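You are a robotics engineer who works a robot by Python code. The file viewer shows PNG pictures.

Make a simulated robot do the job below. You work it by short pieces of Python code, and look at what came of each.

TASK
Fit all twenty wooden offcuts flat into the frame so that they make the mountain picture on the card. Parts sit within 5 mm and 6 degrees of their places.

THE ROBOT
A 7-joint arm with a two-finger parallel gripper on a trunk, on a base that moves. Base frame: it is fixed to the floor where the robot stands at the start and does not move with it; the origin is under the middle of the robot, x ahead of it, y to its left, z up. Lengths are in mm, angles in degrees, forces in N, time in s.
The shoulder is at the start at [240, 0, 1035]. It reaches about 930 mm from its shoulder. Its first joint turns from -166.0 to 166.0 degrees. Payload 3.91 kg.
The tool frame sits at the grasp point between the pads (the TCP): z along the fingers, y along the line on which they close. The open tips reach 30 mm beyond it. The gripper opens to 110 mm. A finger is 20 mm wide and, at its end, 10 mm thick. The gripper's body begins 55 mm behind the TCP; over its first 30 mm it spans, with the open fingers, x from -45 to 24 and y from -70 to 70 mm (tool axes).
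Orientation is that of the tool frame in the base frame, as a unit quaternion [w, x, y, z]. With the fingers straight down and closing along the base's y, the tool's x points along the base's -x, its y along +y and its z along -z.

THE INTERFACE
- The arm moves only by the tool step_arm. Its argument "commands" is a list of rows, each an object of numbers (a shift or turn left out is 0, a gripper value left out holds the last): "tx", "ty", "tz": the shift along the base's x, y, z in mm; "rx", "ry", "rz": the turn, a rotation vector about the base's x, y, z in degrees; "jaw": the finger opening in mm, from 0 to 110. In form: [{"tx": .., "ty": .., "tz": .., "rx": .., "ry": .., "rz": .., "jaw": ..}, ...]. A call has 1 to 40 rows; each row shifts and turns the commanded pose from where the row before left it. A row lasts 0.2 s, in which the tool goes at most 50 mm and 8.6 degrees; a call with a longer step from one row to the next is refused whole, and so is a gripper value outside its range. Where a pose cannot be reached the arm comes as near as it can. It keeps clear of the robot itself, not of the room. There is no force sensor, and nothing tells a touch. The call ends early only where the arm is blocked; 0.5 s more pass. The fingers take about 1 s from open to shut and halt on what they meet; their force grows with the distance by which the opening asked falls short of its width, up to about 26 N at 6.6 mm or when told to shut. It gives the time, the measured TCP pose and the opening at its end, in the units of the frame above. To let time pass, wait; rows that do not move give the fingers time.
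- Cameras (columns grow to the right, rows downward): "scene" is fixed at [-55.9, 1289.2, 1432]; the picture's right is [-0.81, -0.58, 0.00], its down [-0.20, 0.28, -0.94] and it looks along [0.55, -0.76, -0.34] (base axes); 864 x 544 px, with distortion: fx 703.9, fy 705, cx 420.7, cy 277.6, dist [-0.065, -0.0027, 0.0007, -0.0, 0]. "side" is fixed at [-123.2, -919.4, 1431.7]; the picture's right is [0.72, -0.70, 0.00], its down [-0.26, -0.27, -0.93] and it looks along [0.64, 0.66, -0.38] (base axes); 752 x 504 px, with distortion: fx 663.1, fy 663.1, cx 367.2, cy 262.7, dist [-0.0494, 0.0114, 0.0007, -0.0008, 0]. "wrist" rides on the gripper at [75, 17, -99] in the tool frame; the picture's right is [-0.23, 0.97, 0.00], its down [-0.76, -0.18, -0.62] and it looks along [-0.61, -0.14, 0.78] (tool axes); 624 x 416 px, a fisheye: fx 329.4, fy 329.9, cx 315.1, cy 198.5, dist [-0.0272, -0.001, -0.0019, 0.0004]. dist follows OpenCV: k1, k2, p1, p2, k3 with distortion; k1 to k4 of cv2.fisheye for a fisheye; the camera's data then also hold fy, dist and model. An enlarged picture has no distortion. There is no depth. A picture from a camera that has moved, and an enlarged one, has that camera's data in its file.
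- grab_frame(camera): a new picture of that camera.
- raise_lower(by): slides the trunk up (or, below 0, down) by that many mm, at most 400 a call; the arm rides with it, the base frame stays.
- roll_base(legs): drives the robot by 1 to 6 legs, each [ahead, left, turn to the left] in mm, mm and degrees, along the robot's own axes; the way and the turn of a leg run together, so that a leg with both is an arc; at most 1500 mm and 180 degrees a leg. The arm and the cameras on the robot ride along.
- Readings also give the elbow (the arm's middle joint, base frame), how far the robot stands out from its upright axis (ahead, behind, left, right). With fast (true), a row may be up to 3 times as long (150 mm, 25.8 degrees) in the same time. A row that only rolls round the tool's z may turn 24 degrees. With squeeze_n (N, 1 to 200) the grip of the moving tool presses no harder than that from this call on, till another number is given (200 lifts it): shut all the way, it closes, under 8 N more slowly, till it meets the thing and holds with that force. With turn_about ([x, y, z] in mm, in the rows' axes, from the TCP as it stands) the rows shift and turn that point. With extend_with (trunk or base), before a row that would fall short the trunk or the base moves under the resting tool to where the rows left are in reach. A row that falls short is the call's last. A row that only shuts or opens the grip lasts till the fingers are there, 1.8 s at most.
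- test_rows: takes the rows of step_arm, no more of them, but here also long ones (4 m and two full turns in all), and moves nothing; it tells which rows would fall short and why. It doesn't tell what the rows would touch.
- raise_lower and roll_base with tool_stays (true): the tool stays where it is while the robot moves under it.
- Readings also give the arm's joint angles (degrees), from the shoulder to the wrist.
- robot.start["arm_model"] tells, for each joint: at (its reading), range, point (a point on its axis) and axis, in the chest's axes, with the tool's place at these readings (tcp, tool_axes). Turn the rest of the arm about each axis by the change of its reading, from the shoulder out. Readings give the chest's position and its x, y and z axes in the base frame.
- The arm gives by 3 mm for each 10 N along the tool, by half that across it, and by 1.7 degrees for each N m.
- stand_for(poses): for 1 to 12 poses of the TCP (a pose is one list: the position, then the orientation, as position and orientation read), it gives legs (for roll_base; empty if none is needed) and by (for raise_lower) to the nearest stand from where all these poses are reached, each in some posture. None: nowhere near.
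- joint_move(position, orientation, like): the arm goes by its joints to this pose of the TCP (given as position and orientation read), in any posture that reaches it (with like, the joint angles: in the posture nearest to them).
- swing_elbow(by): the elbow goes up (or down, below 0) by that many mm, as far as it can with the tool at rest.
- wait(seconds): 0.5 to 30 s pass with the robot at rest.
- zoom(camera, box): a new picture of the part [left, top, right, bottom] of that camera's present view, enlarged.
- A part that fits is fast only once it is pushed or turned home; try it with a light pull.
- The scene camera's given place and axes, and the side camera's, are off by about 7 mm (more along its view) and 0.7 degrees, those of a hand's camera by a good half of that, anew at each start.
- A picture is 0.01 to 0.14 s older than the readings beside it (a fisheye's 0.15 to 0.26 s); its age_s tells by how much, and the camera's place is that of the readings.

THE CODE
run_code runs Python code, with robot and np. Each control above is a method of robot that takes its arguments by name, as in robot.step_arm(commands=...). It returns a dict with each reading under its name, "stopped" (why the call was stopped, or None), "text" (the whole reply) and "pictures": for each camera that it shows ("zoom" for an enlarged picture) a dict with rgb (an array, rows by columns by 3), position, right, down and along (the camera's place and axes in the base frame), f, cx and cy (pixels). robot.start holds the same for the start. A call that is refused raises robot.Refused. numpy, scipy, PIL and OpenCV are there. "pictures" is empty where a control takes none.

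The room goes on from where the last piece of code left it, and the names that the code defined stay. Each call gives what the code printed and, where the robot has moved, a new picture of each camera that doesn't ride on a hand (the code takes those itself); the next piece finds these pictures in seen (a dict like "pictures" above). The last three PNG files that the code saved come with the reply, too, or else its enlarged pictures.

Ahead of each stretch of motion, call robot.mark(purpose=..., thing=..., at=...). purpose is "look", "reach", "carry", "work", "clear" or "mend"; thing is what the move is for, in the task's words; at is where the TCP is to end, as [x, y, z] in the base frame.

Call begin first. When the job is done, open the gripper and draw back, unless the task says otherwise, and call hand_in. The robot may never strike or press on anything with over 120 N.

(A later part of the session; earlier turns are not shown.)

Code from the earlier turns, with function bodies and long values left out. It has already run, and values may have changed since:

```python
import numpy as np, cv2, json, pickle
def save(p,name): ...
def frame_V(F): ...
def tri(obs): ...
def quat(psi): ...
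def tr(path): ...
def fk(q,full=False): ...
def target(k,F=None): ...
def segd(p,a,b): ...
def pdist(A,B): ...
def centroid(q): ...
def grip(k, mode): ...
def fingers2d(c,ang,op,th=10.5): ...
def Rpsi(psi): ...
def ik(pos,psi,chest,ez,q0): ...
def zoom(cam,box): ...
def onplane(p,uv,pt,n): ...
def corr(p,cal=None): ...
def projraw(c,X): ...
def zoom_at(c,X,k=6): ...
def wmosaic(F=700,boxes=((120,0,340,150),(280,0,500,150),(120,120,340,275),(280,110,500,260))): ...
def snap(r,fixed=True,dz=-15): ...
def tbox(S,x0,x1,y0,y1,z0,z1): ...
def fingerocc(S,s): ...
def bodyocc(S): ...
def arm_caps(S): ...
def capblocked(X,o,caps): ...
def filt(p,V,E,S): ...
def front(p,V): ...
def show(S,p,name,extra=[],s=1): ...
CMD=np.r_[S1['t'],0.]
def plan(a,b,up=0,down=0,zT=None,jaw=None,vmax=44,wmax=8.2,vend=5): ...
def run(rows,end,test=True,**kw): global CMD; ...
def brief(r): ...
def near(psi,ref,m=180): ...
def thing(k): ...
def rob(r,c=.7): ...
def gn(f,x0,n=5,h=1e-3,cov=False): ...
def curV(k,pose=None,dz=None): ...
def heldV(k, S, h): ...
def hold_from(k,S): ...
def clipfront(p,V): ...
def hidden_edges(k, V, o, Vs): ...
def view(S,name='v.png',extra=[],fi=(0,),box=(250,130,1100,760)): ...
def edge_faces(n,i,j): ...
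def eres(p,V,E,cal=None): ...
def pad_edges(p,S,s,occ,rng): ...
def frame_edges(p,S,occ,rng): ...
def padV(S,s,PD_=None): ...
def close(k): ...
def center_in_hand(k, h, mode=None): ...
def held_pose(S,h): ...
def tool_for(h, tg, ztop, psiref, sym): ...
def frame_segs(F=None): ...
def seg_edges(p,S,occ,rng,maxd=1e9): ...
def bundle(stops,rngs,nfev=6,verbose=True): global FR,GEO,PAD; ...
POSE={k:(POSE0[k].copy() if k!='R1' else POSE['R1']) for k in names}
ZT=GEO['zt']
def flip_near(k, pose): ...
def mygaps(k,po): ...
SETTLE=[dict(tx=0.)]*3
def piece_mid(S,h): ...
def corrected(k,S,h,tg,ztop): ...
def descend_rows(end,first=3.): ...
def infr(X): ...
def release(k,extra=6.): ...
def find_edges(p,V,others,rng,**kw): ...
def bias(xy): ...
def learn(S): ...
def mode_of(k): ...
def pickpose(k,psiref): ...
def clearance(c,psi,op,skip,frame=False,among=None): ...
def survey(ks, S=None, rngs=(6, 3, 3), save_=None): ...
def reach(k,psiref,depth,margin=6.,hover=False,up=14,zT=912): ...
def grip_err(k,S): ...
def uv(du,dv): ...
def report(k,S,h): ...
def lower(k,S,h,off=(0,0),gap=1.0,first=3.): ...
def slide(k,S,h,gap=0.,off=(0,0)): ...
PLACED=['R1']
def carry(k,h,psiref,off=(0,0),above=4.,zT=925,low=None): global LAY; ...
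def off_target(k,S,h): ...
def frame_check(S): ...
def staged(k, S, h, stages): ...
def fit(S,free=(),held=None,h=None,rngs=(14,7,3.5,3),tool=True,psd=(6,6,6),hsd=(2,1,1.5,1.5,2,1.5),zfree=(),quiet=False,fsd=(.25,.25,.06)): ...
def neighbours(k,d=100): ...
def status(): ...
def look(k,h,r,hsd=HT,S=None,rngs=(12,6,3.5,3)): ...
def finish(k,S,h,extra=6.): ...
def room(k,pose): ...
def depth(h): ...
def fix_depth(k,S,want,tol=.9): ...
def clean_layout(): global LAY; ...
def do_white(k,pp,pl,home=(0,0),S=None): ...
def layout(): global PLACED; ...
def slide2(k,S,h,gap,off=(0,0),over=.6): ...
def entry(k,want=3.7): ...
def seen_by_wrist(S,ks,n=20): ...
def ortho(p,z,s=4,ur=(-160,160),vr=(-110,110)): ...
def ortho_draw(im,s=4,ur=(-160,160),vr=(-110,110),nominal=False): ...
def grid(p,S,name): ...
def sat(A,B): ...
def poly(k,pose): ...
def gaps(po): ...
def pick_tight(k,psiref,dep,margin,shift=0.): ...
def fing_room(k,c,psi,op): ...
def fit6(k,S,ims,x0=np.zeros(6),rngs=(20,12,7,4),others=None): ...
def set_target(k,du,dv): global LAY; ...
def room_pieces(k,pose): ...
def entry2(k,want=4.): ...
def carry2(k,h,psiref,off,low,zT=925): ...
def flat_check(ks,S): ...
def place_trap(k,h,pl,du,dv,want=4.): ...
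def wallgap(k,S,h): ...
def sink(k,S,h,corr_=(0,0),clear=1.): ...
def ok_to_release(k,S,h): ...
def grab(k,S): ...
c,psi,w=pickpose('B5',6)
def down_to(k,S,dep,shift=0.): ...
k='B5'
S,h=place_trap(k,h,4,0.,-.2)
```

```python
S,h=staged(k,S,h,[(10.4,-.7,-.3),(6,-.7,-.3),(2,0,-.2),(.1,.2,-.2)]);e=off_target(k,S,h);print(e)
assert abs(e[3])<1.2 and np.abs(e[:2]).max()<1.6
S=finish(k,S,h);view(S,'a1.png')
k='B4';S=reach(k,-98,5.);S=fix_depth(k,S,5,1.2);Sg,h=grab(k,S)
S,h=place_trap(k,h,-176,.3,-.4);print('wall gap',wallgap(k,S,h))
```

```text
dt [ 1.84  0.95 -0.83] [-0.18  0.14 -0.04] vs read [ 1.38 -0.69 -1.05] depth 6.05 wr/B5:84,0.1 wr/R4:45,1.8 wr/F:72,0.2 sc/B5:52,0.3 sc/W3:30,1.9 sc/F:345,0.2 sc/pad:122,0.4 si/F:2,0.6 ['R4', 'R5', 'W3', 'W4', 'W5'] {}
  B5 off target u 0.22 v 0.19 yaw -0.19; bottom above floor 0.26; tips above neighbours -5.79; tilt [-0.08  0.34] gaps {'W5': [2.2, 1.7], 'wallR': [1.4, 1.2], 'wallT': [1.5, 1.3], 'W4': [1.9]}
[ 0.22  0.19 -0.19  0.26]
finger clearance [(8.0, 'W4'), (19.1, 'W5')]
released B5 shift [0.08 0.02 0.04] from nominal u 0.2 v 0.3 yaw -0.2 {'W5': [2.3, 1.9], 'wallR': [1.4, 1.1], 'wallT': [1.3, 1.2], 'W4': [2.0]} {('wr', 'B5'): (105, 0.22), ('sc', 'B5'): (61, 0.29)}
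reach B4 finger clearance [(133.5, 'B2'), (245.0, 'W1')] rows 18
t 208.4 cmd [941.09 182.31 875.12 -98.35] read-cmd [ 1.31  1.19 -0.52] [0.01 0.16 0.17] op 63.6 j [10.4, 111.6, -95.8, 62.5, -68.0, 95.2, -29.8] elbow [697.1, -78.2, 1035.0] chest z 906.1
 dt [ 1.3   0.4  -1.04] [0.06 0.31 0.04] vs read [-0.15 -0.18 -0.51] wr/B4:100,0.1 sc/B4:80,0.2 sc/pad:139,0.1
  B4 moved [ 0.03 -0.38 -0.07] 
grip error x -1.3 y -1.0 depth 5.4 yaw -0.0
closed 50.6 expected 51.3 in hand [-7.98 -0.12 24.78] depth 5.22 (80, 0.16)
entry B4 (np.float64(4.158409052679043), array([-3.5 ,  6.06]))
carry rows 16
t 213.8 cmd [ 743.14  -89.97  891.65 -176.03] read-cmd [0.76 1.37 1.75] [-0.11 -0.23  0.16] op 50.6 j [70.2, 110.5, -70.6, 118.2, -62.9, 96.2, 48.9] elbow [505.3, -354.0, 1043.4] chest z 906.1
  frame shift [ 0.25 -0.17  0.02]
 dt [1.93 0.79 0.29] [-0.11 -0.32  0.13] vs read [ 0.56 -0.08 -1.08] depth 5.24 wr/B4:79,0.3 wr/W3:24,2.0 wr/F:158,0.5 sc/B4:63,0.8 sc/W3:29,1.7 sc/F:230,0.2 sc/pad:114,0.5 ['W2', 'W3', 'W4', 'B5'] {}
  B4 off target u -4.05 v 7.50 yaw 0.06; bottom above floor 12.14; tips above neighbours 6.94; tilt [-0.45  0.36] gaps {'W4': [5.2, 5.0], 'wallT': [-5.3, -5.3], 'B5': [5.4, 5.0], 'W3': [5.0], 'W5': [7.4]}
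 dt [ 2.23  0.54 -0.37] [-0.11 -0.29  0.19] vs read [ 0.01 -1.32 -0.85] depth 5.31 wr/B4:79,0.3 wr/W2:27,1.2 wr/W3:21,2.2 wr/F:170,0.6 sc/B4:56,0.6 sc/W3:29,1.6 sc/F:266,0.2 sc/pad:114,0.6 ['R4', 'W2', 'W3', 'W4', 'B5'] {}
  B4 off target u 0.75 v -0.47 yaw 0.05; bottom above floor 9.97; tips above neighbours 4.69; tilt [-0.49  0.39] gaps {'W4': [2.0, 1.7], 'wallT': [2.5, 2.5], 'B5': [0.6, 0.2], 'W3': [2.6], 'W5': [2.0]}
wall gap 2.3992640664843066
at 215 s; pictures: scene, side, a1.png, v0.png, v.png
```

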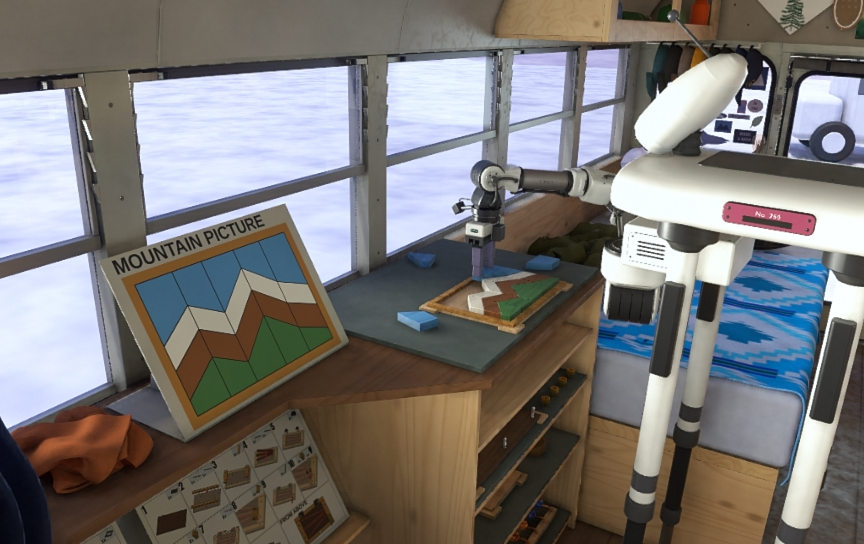

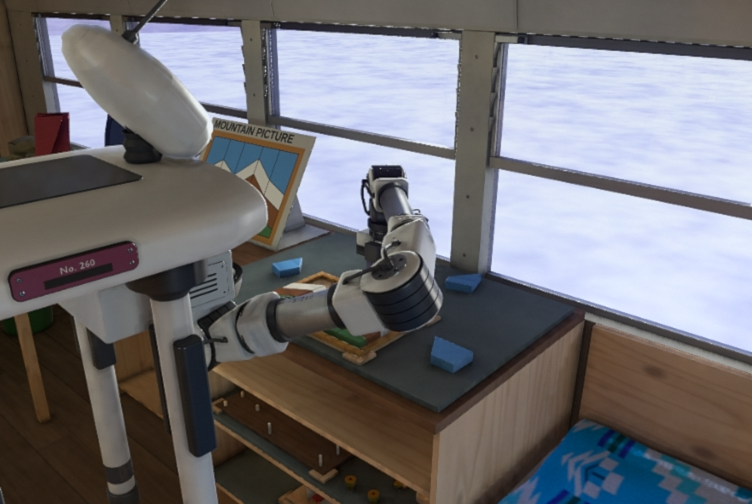

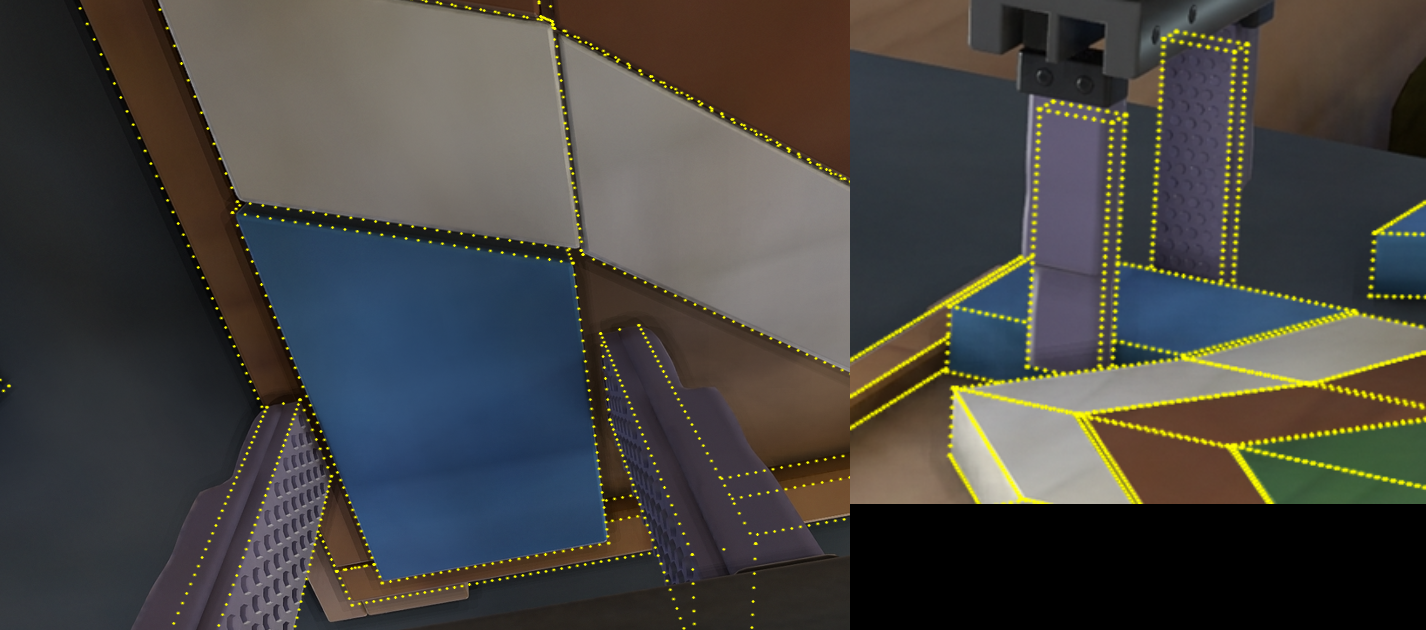

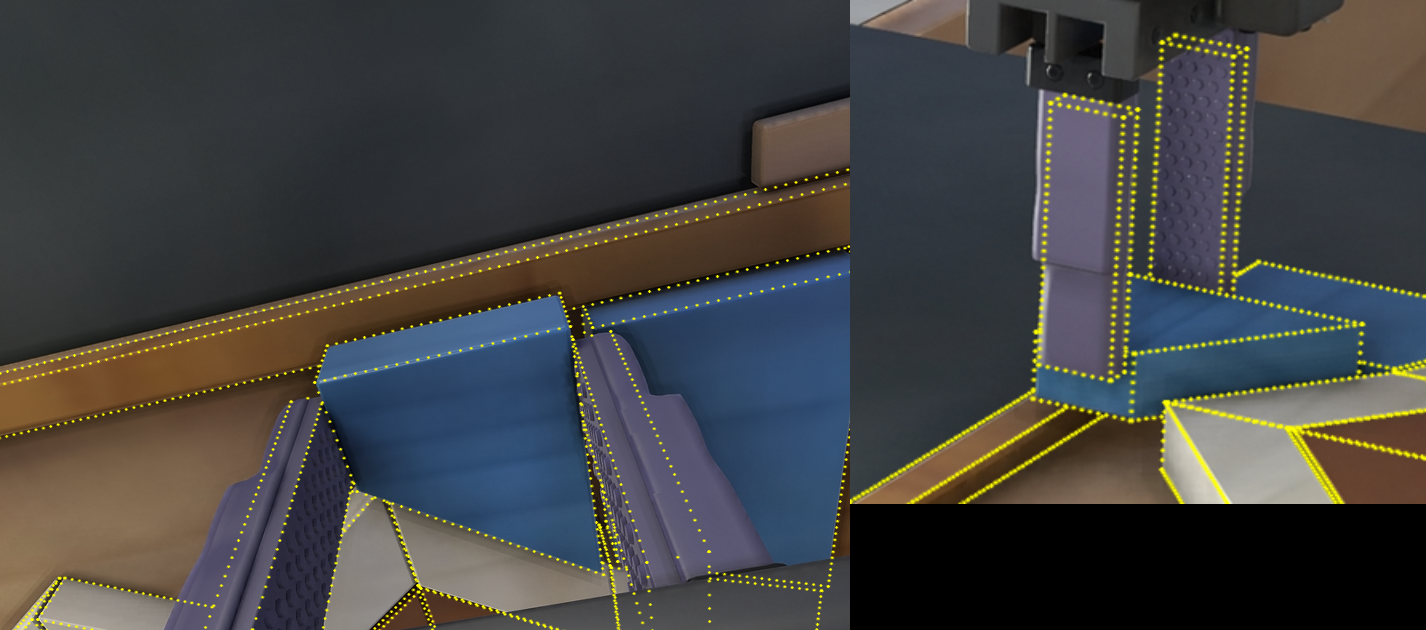

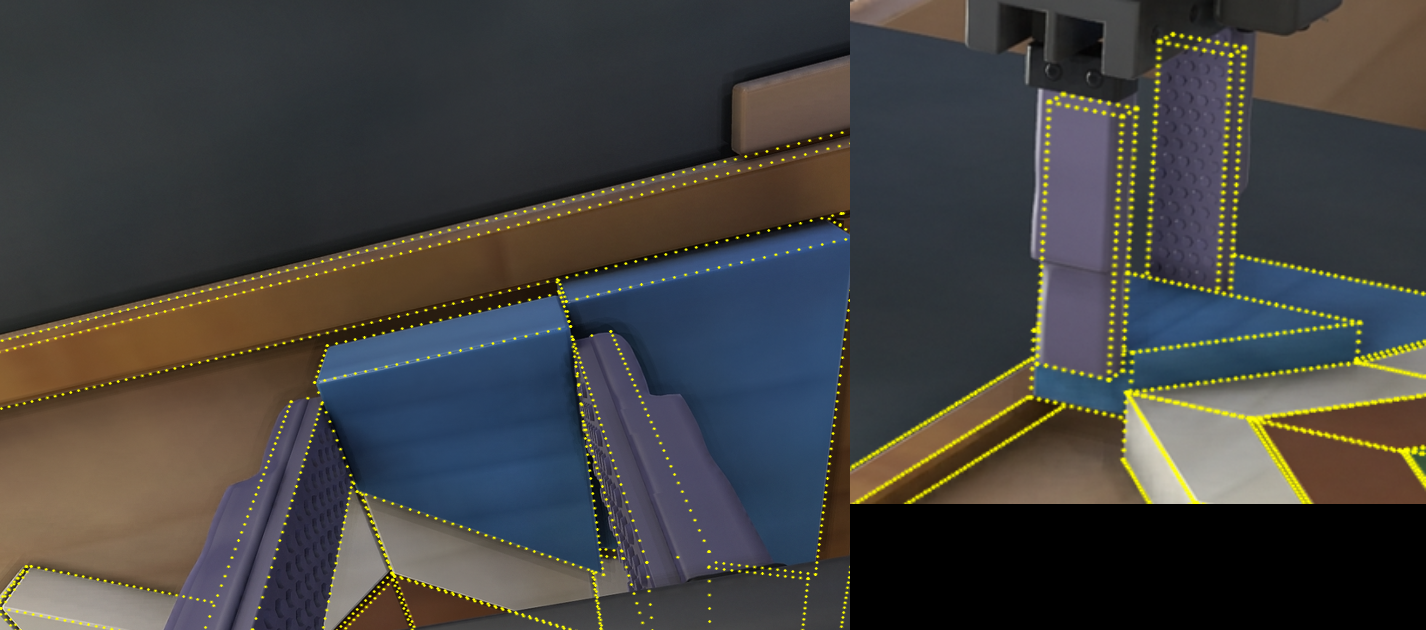

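```python
print(k,CMD)
S,h=sink(k,S,h);print(ok_to_release(k,S,h))
view(S,'b4')
```

```text
B4 [ 735.46  -95.18  890.06 -176.07]
sink by [ 0.    0.   -3.66  0.  ]
 dt [ 1.66  1.46 -0.38] [-0.2  -0.31  0.2 ] vs read [ 0.29 -0.3   0.17] depth 5.41 wr/B4:59,0.6 wr/W2:26,1.1 wr/W3:20,2.4 wr/F:168,0.6 sc/B4:44,0.4 sc/W3:29,1.5 sc/F:286,0.2 sc/pad:114,0.6 ['W2', 'W3', 'W4', 'B5'] {}
  B4 off target u -0.20 v -1.05 yaw 0.09; bottom above floor 6.39; tips above neighbours 1.03; tilt [-0.51  0.5 ] gaps {'W4': [0.9, 0.7], 'wallT': [3.0, 3.1], 'B5': [1.5, 1.1], 'W3': [1.6], 'W5': [1.2]}
True
Traceback (most recent call last):
  File "code73", line 3, in <module>
    view(S,'b4')
    ~~~~^^^^^^^^
  File "code22", line 107, in view
    Image.fromarray(o).save(name)
    ~~~~~~~~~~~~~~~~~~~~~~~^^^^^^
ValueError: unknown file extension:
at 216 s; pictures: scene, side, v.png
```

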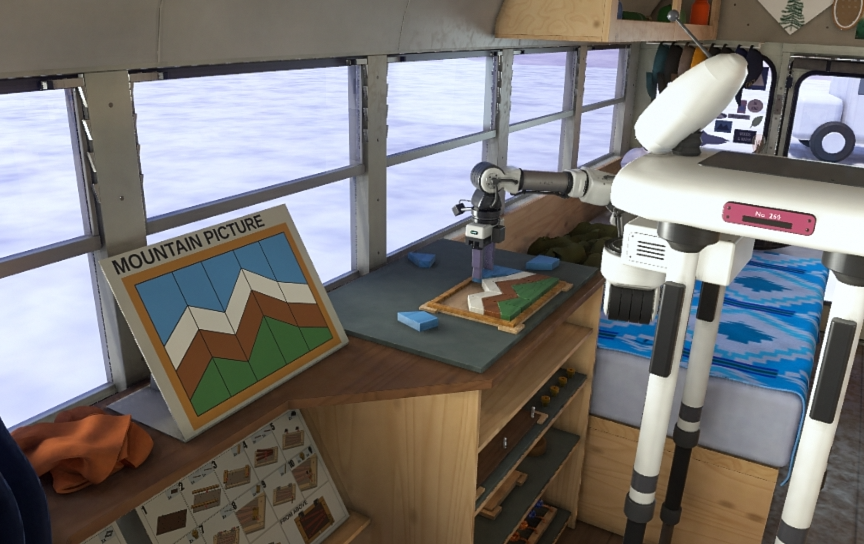

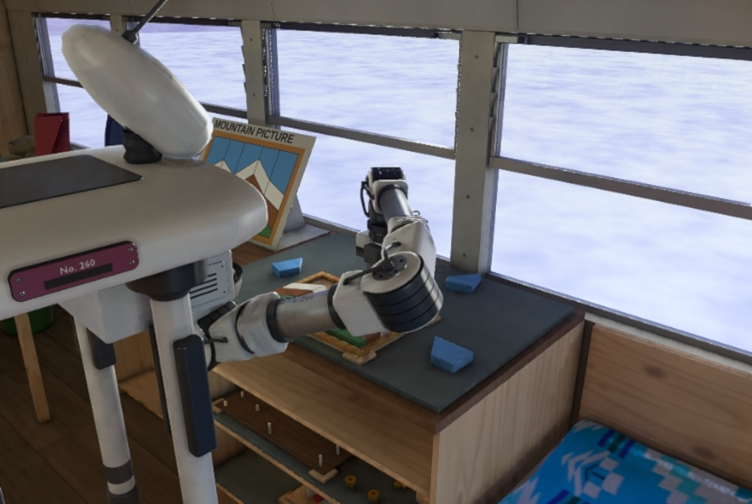

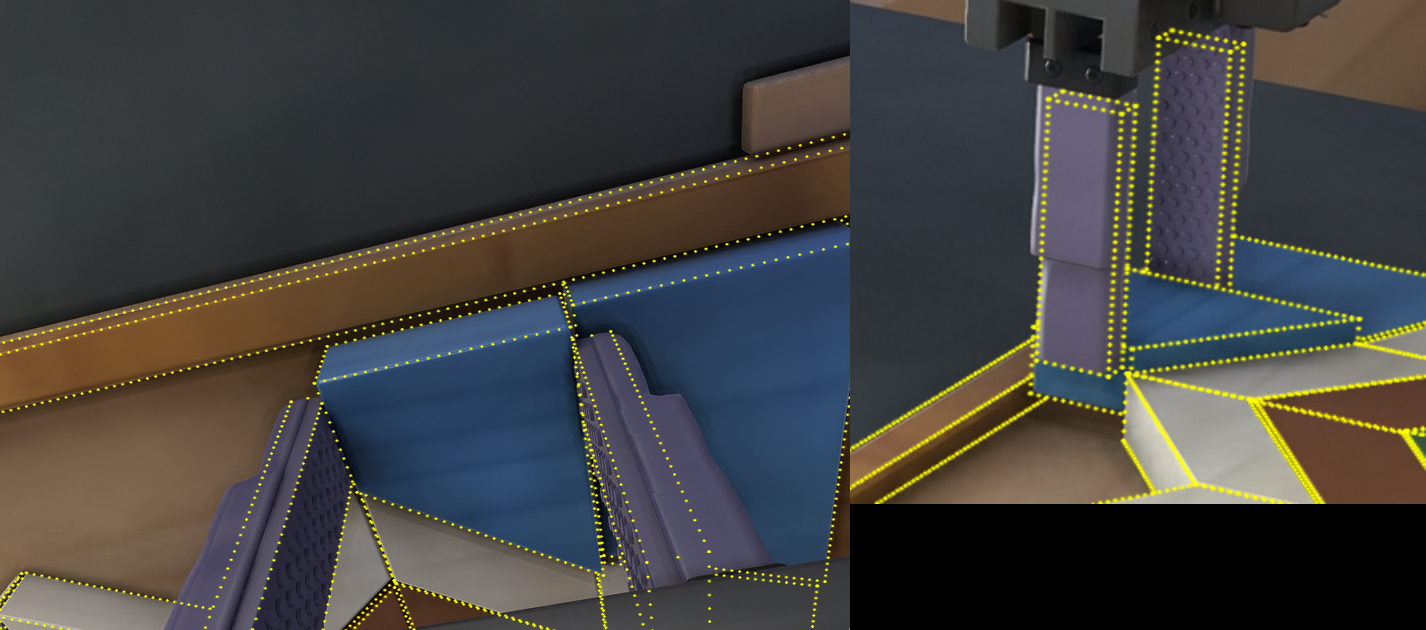

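```python
S=finish(k,S,h)
import inspect
```

```text
released B4 shift [ 0.05  0.14 -0.52] from nominal u -0.1 v -1.5 yaw -0.5 {'W4': [1.1, 0.3], 'wallT': [3.2, 2.8], 'B5': [1.5, 1.7], 'W3': [1.4], 'W5': [0.8]} {('wr', 'B4'): (80, 0.48), ('sc', 'B4'): (5, 0.56)}
at 217 s; pictures: scene, side, 948_zoom.png, 949_zoom.png, 950_zoom.png
```

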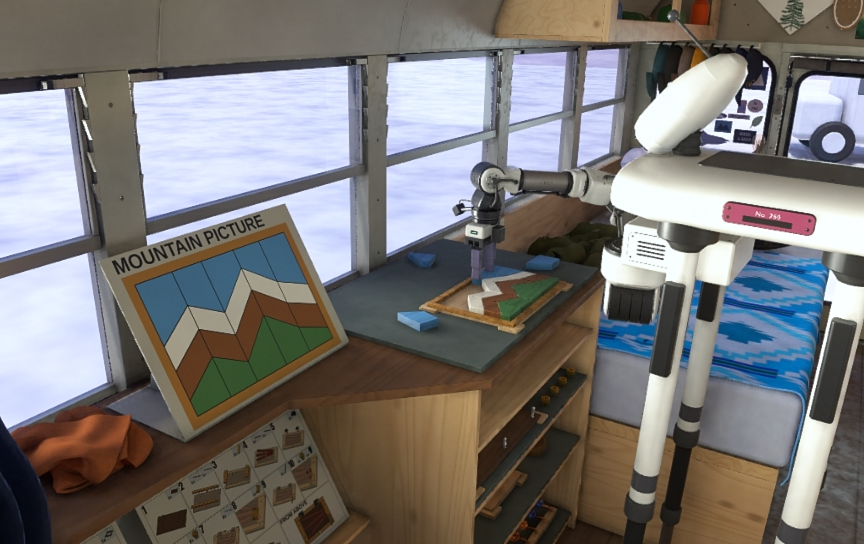

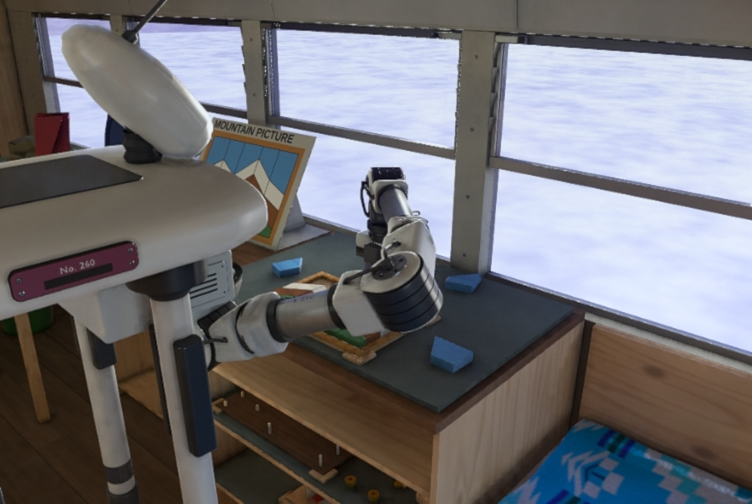

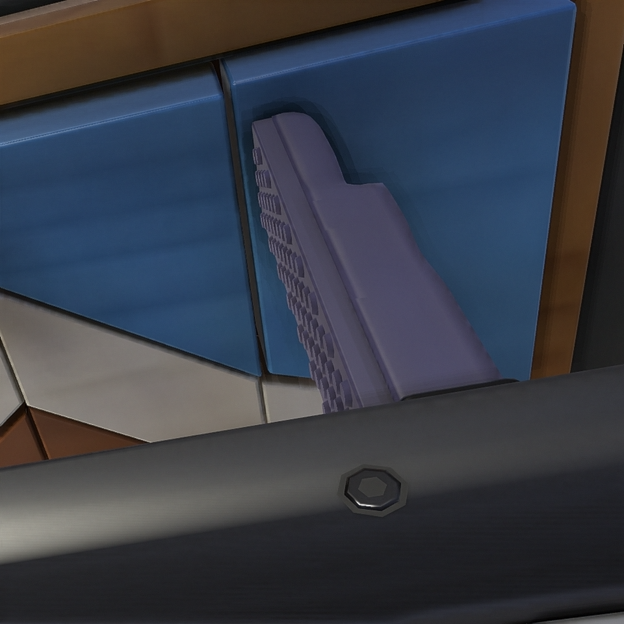

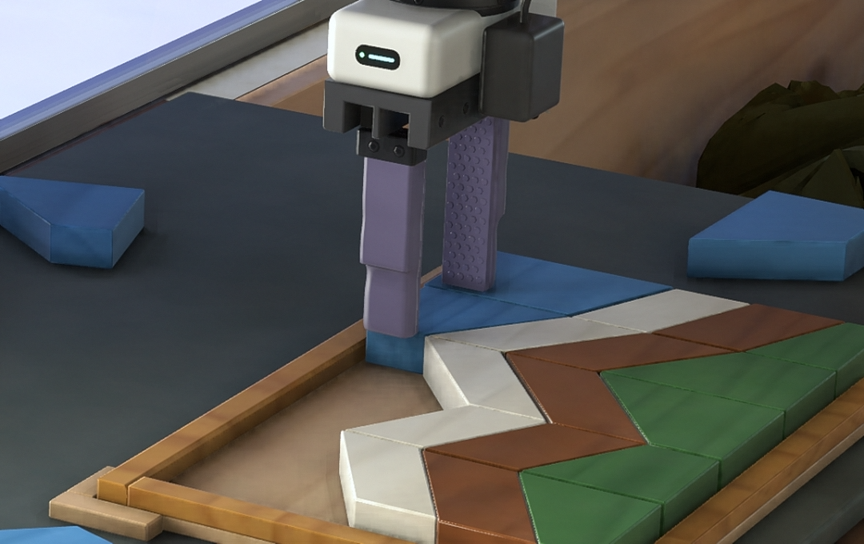

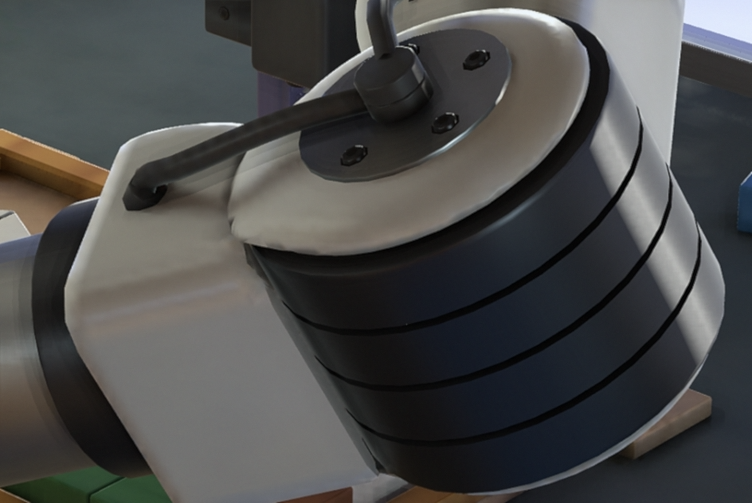

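```python
c,psi,w=pickpose('B3',21);print(c,psi,w,POSE['B3'])
end=np.r_[c,ZT-5+30,psi]-bias(c)
rows,Q=plan(CMD,end,up=14,down=14,zT=912,jaw=w+12)
print(len(rows));print(np.round(Q,1))
print(robot.test_rows(commands=rows)['text'])
```

```text
[ 929.72 -132.27] 20.947548923643453 59.22097766375852 [ 938.25 -129.01  110.95]
29
[[ 735.5  -95.2  886.4 -176.1]
 [ 735.5  -95.2  895.6 -176.1]
 [ 737.5  -95.6  905.3 -174. ]
 [ 742.7  -96.6  909.1 -168.7]
 [ 750.1  -98.   911.4 -161.2]
 [ 758.   -99.6  912.  -153. ]
 [ 766.  -101.1  912.  -144.9]
 [ 773.9 -102.7  912.  -136.8]
 [ 781.9 -104.2  912.  -128.7]
 [ 789.8 -105.8  912.  -120.6]
 [ 797.8 -107.3  912.  -112.5]
 [ 805.7 -108.9  912.  -104.4]
 [ 813.6 -110.4  912.   -96.3]
 [ 821.6 -112.   912.   -88.2]
 [ 829.5 -113.5  912.   -80.1]
 [ 837.5 -115.1  912.   -72. ]
 [ 845.4 -116.6  912.   -63.9]
 [ 853.4 -118.2  912.   -55.8]
 [ 861.3 -119.7  912.   -47.7]
 [ 869.3 -121.3  912.   -39.6]
 [ 877.2 -122.8  912.   -31.5]
 [ 885.2 -124.4  912.   -23.4]
 [ 893.1 -125.9  912.   -15.3]
 [ 901.  -127.5  912.    -7.2]
 [ 909.  -129.   911.9    0.9]
 [ 916.9 -130.6  909.5    9. ]
 [ 923.5 -131.8  903.8   15.7]
 [ 927.8 -132.7  895.1   20. ]
 [ 928.6 -132.8  883.2   20.9]
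 [ 928.6 -132.8  874.8   20.9]]
every row is in reach
at 217 s; pictures: scene, side
```

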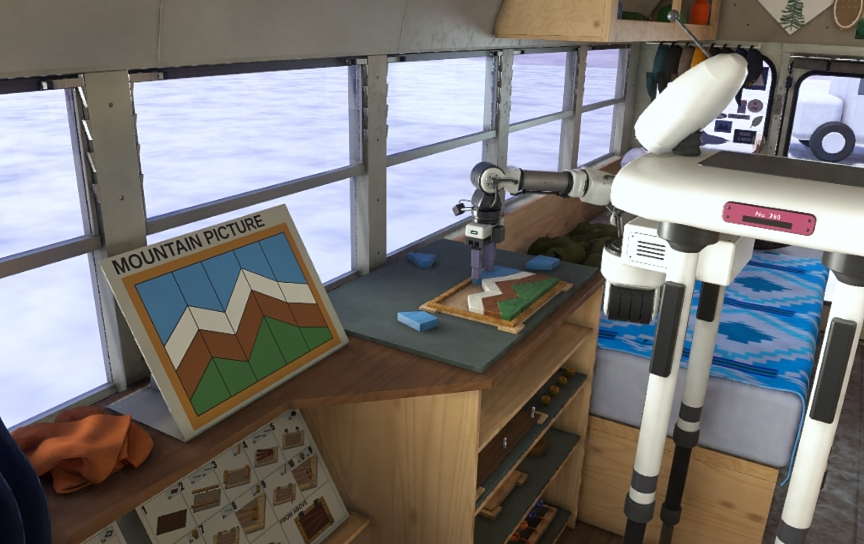

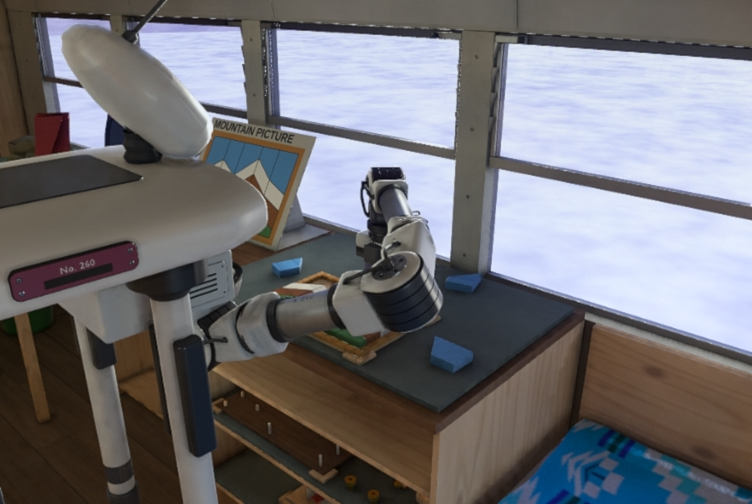

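```python
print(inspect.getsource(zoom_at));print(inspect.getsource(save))
a=robot.zoom(camera='scene',box=[330,130,530,290])['pictures']['zoom']
b=robot.zoom(camera='side',box=[400,140,600,310])['pictures']['zoom']
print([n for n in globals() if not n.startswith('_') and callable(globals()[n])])
```

```text
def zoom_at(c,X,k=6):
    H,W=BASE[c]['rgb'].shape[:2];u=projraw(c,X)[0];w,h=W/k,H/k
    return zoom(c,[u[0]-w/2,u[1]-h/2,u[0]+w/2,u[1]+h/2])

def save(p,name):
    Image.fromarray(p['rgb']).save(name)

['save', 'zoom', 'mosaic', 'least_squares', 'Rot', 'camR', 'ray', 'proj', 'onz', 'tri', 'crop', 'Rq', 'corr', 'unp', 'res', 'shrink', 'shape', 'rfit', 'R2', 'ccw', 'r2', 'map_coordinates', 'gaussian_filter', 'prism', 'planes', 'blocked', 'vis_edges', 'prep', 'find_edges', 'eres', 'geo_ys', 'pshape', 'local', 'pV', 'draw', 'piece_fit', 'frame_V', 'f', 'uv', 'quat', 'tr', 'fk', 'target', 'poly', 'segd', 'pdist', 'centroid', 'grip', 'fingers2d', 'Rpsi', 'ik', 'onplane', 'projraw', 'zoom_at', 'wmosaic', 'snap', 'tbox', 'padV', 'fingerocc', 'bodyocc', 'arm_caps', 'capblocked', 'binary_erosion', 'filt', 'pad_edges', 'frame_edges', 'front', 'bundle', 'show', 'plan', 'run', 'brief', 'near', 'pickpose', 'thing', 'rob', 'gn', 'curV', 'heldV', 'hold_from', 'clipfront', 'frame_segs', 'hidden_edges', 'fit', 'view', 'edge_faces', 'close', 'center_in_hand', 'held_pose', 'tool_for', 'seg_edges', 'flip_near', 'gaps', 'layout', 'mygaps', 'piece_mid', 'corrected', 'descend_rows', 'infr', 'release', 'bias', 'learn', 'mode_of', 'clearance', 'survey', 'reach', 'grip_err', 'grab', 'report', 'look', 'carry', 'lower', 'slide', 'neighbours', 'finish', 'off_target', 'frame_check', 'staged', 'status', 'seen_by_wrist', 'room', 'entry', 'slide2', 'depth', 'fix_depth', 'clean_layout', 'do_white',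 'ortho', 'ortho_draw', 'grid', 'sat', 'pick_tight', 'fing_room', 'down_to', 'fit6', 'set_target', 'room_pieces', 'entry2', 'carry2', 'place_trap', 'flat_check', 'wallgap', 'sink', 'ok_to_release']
at 217 s; pictures: 954_zoom.png, 955_zoom.png
```

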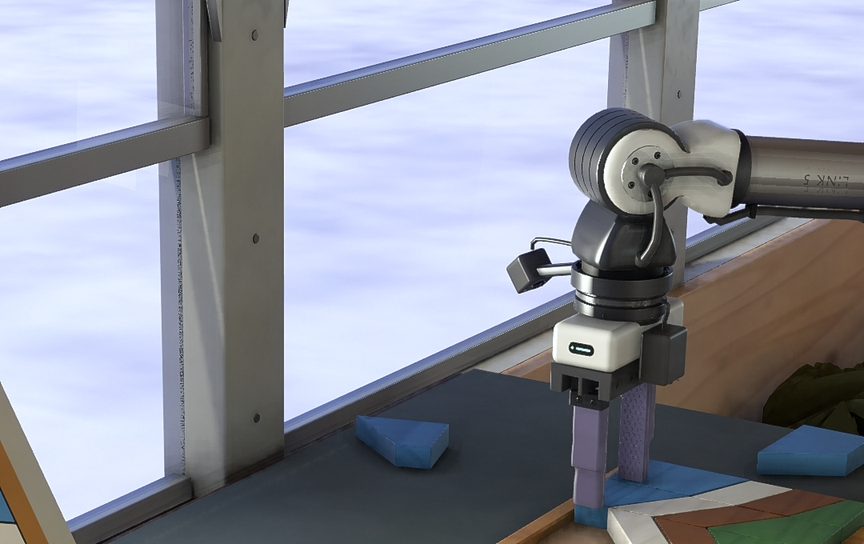

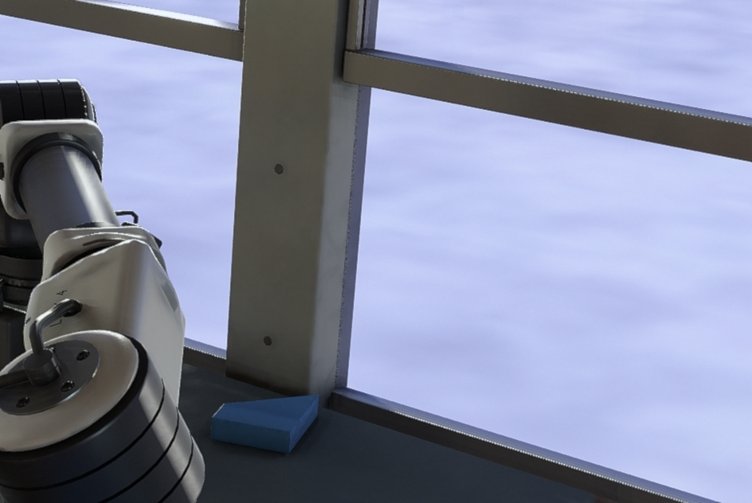

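```python
def rayz(p,u,v):
    d=np.array(p['along'])+(u-p['cx'])/p['f']*np.array(p['right'])+(v-p['cy'])/p['f']*np.array(p['down']);return np.array(p['position'],float),d/np.linalg.norm(d)
def tri2(r1,r2):
    A=np.c_[r1[1],-r2[1]];t=np.linalg.lstsq(A,r2[0]-r1[0],rcond=None)[0];p1=r1[0]+t[0]*r1[1];p2=r2[0]+t[1]*r2[1];return (p1+p2)/2,np.linalg.norm(p1-p2)
print(tri2(rayz(a,257,418),rayz(b,267,341)))
print(tri2(rayz(a,255,239),rayz(b,279,169)))
print(tri2(rayz(a,431,468),rayz(b,212,440)))
```

```text
(array([1039.4 ,  -47.06,  866.75]), np.float64(9.499628355699693))
(array([1039.34,  -48.01, 1007.09]), np.float64(6.585622638648256))
(array([912.81, -97.77, 837.75]), np.float64(10.14606630206708))
at 217 s; pictures: none, as the robot has not moved
```

```python
k='B3';S=reach(k,21,5.);print(grip_err(k,S));view(S)
```

```text
reach B3 finger clearance [(150.7, 'B5'), (151.1, 'B4')] rows 29
t 223.7 cmd [ 928.6  -132.83  874.78   20.87] read-cmd [ 0.3   0.53 -0.78] [ 0.11  0.02 -0.  ] op 71.4 j [48.8, 102.5, -78.4, 79.1, -79.6, 103.5, -167.9] elbow [616.4, -293.6, 990.4] chest z 903.8
  frame shift [-0.27 -0.02 -0.01]
 dt [ 0.1   1.09 -0.52] [-0.03 -0.   -0.05] vs read [-0.19  0.27  0.72] wr/B3:112,0.1 sc/B3:146,0.2 sc/F:127,0.2 sc/pad:86,0.4 si/pad:6,0.3
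  B3 moved [-0.21  0.1  -0.05] 
(np.float64(-0.6109283342311859), np.float64(-0.6772270696769986), np.float64(5.2437008636357305), np.float64(0.0702296452911397))
at 224 s; pictures: scene, side, v.png
```

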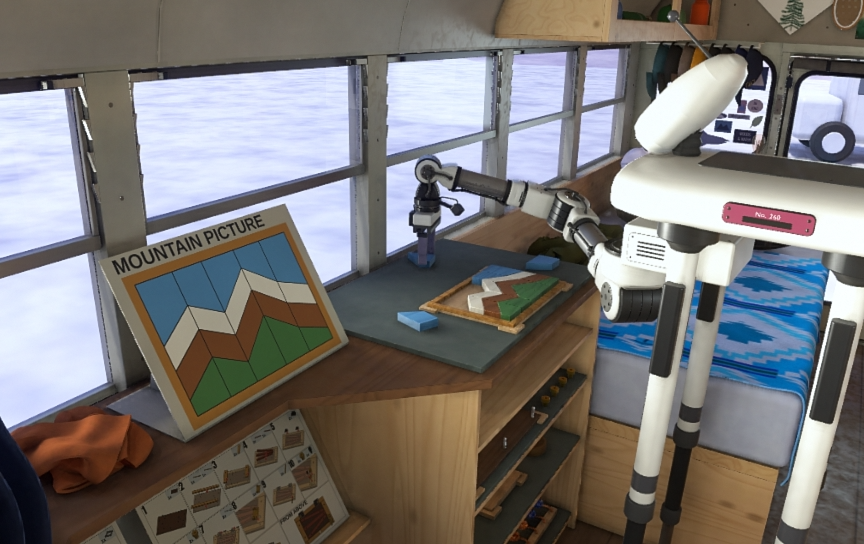

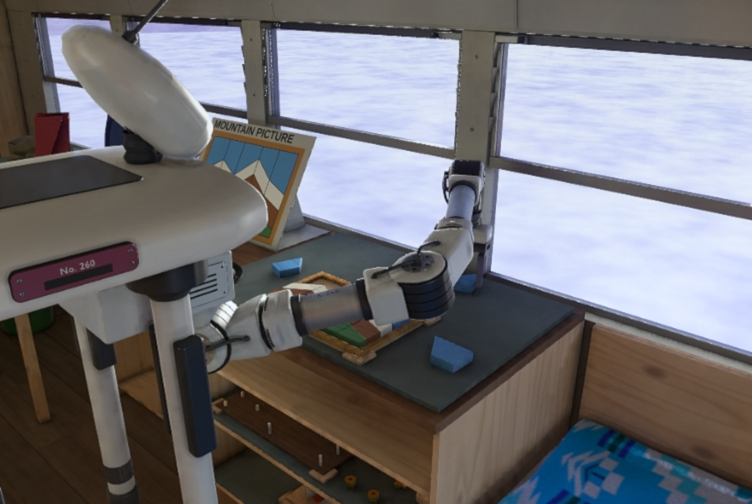

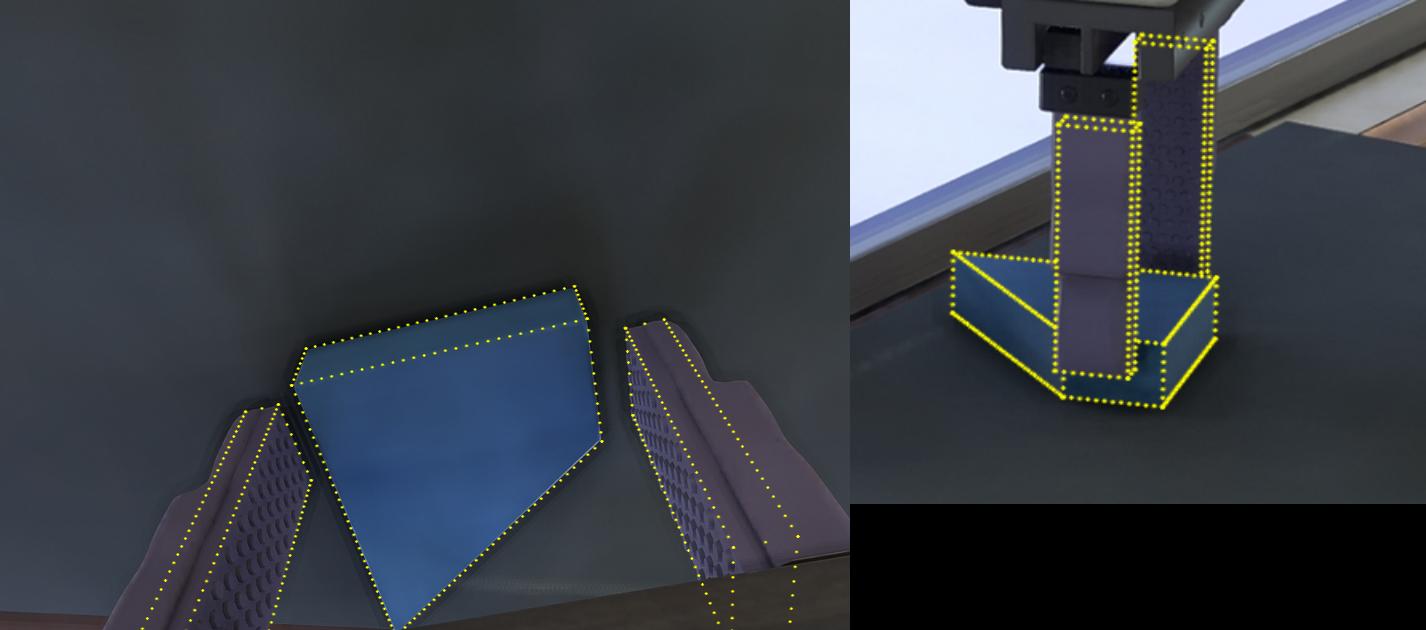

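```python
Sg,h=grab(k,S)
S,h=place_trap(k,h,-176,.3,-.4);print('wall gap',wallgap(k,S,h))
```

```text
grip error x -0.6 y -0.7 depth 5.2 yaw 0.1
closed 58.4 expected 59.2 in hand [-9.9  -0.12 24.75] depth 5.25 (93, 0.07)
entry B3 (np.float64(4.284246377307431), array([-3.73,  5.32]))
carry rows 30
t 231.9 cmd [ 737.93  -34.01  891.7  -175.86] read-cmd [ 0.27  2.71 -1.2 ] [0.11 0.12 0.21] op 58.4 j [63.3, 112.6, -71.2, 119.5, -61.1, 94.0, 56.8] elbow [539.6, -332.0, 1054.3] chest z 904.1
  frame shift [0.19 0.24 0.02]
 dt [ 0.38  1.72 -1.07] [0.1  0.01 0.02] vs read [-0.54 -0.98 -0.3 ] depth 5.21 wr/B3:93,0.2 wr/B5:36,1.1 wr/F:176,0.5 sc/B3:84,0.3 sc/W3:29,1.7 sc/F:248,0.3 sc/pad:116,0.6 ['W3', 'B5', 'B4'] {}
  B3 off target u -5.54 v 5.00 yaw -0.03; bottom above floor 10.83; tips above neighbours 5.63; tilt [ 0.08 -0.09] gaps {'W3': [7.9, 6.9], 'wallT': [-2.8, -2.9], 'B4': [6.5, 6.3], 'W2': [3.3], 'W4': [7.7]}
 dt [ 1.53  1.4  -0.59] [ 0.08 -0.04 -0.01] vs read [ 0.19 -0.82 -0.02] depth 5.18 wr/B3:94,0.2 wr/B5:41,1.6 wr/F:189,0.5 sc/B3:81,0.3 sc/F:255,0.2 sc/pad:115,0.6 ['W3', 'B5', 'B4'] {}
  B3 off target u 1.08 v 0.56 yaw -0.08; bottom above floor 10.99; tips above neighbours 5.82; tilt [ 0.03 -0.1 ] gaps {'W3': [0.7, -0.3], 'wallT': [1.6, 1.5], 'B4': [0.2, 0.0], 'W2': [2.7], 'W4': [0.4]}
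wall gap 1.4810333506597289
at 233 s; pictures: scene, side, v0.png, v.png
```

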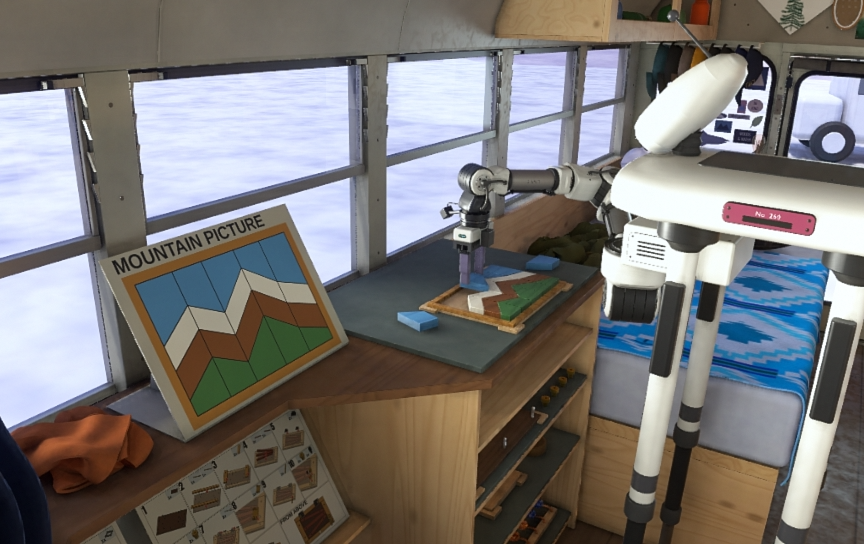

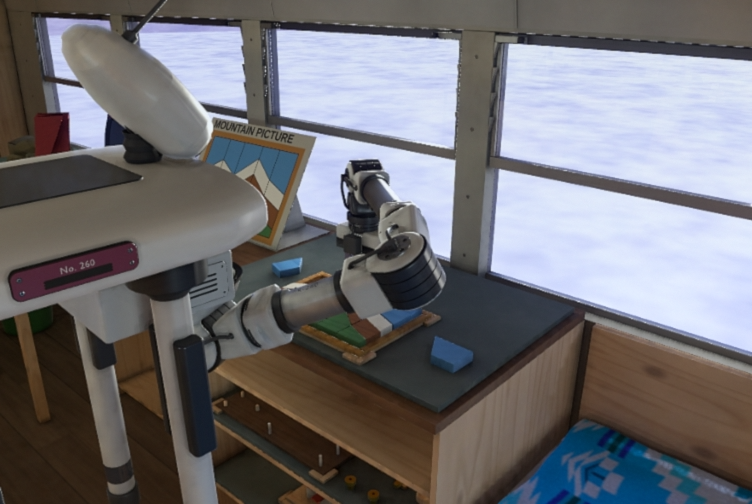

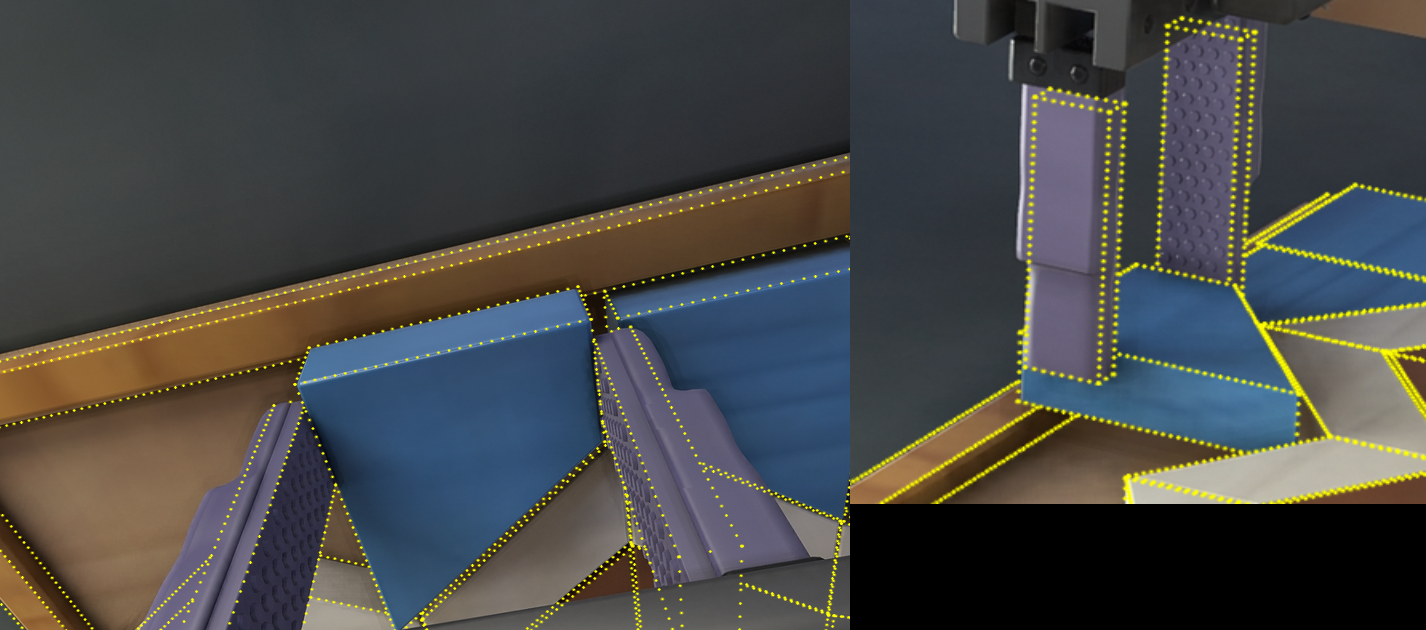

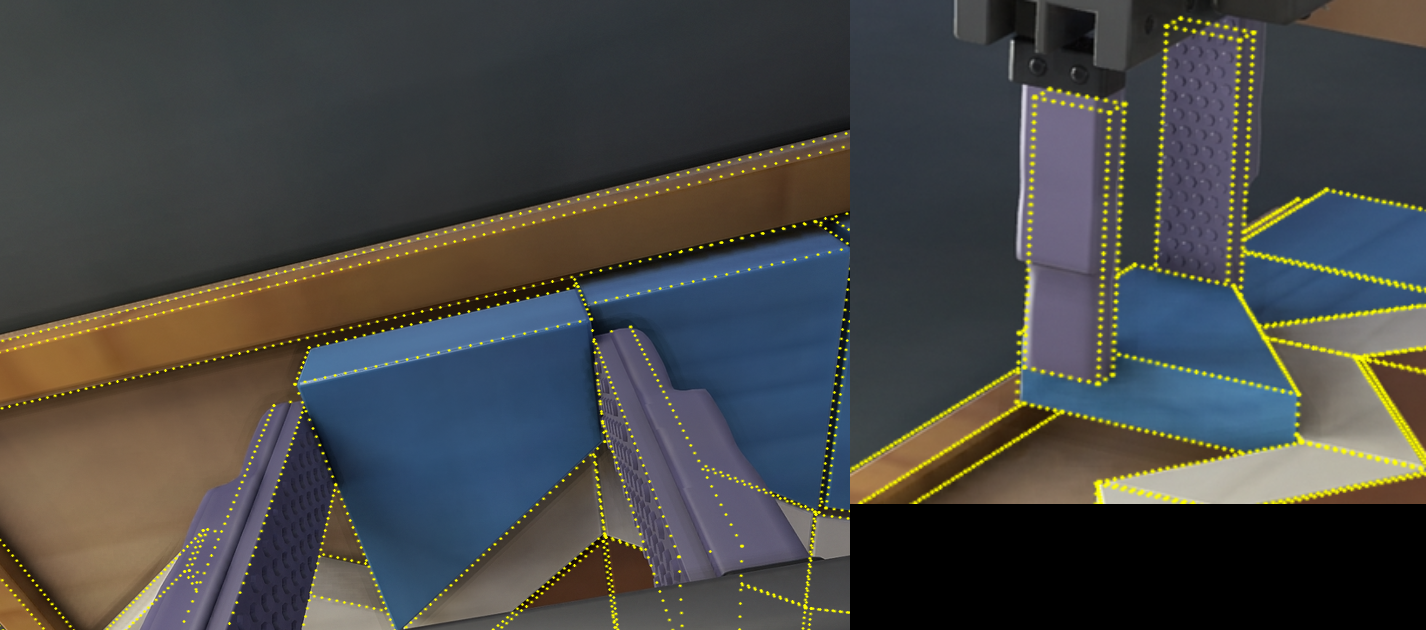

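```python
S,h=sink(k,S,h,corr_=(0,0));ok=ok_to_release(k,S,h);print(ok)
if ok:S=finish(k,S,h)
```

```text
sink by [ 0.    0.   -4.81  0.  ]
 dt [ 1.11  1.   -1.03] [ 0.1  -0.11 -0.01] vs read [-0.33 -1.21 -0.38] depth 5.22 wr/B3:71,0.4 wr/B5:39,2.1 wr/F:174,0.7 sc/B3:55,0.6 sc/F:273,0.2 sc/pad:115,0.5 ['W3', 'B5', 'B4'] {'B4': [-0.0, -0.4, 0.1]}
  B3 off target u 1.45 v 0.17 yaw -0.11; bottom above floor 5.78; tips above neighbours 0.57; tilt [-0.02 -0.2 ] gaps {'W3': [0.3, -0.6], 'wallT': [2.0, 1.9], 'B4': [0.2, 0.1], 'W2': [2.6], 'W4': [-0.1]}
True
released B3 shift [-0.45  0.11  0.08] from nominal u 1.7 v -0.9 yaw -0.1 {'W3': [0.1, -0.6], 'wallT': [2.5, 2.4], 'B4': [0.4, 0.2], 'W2': [2.1], 'W4': [-0.3]} {('wr', 'B3'): (54, 0.27), ('sc', 'B3'): (27, 0.67)}
at 236 s; pictures: scene, side, v.png
```

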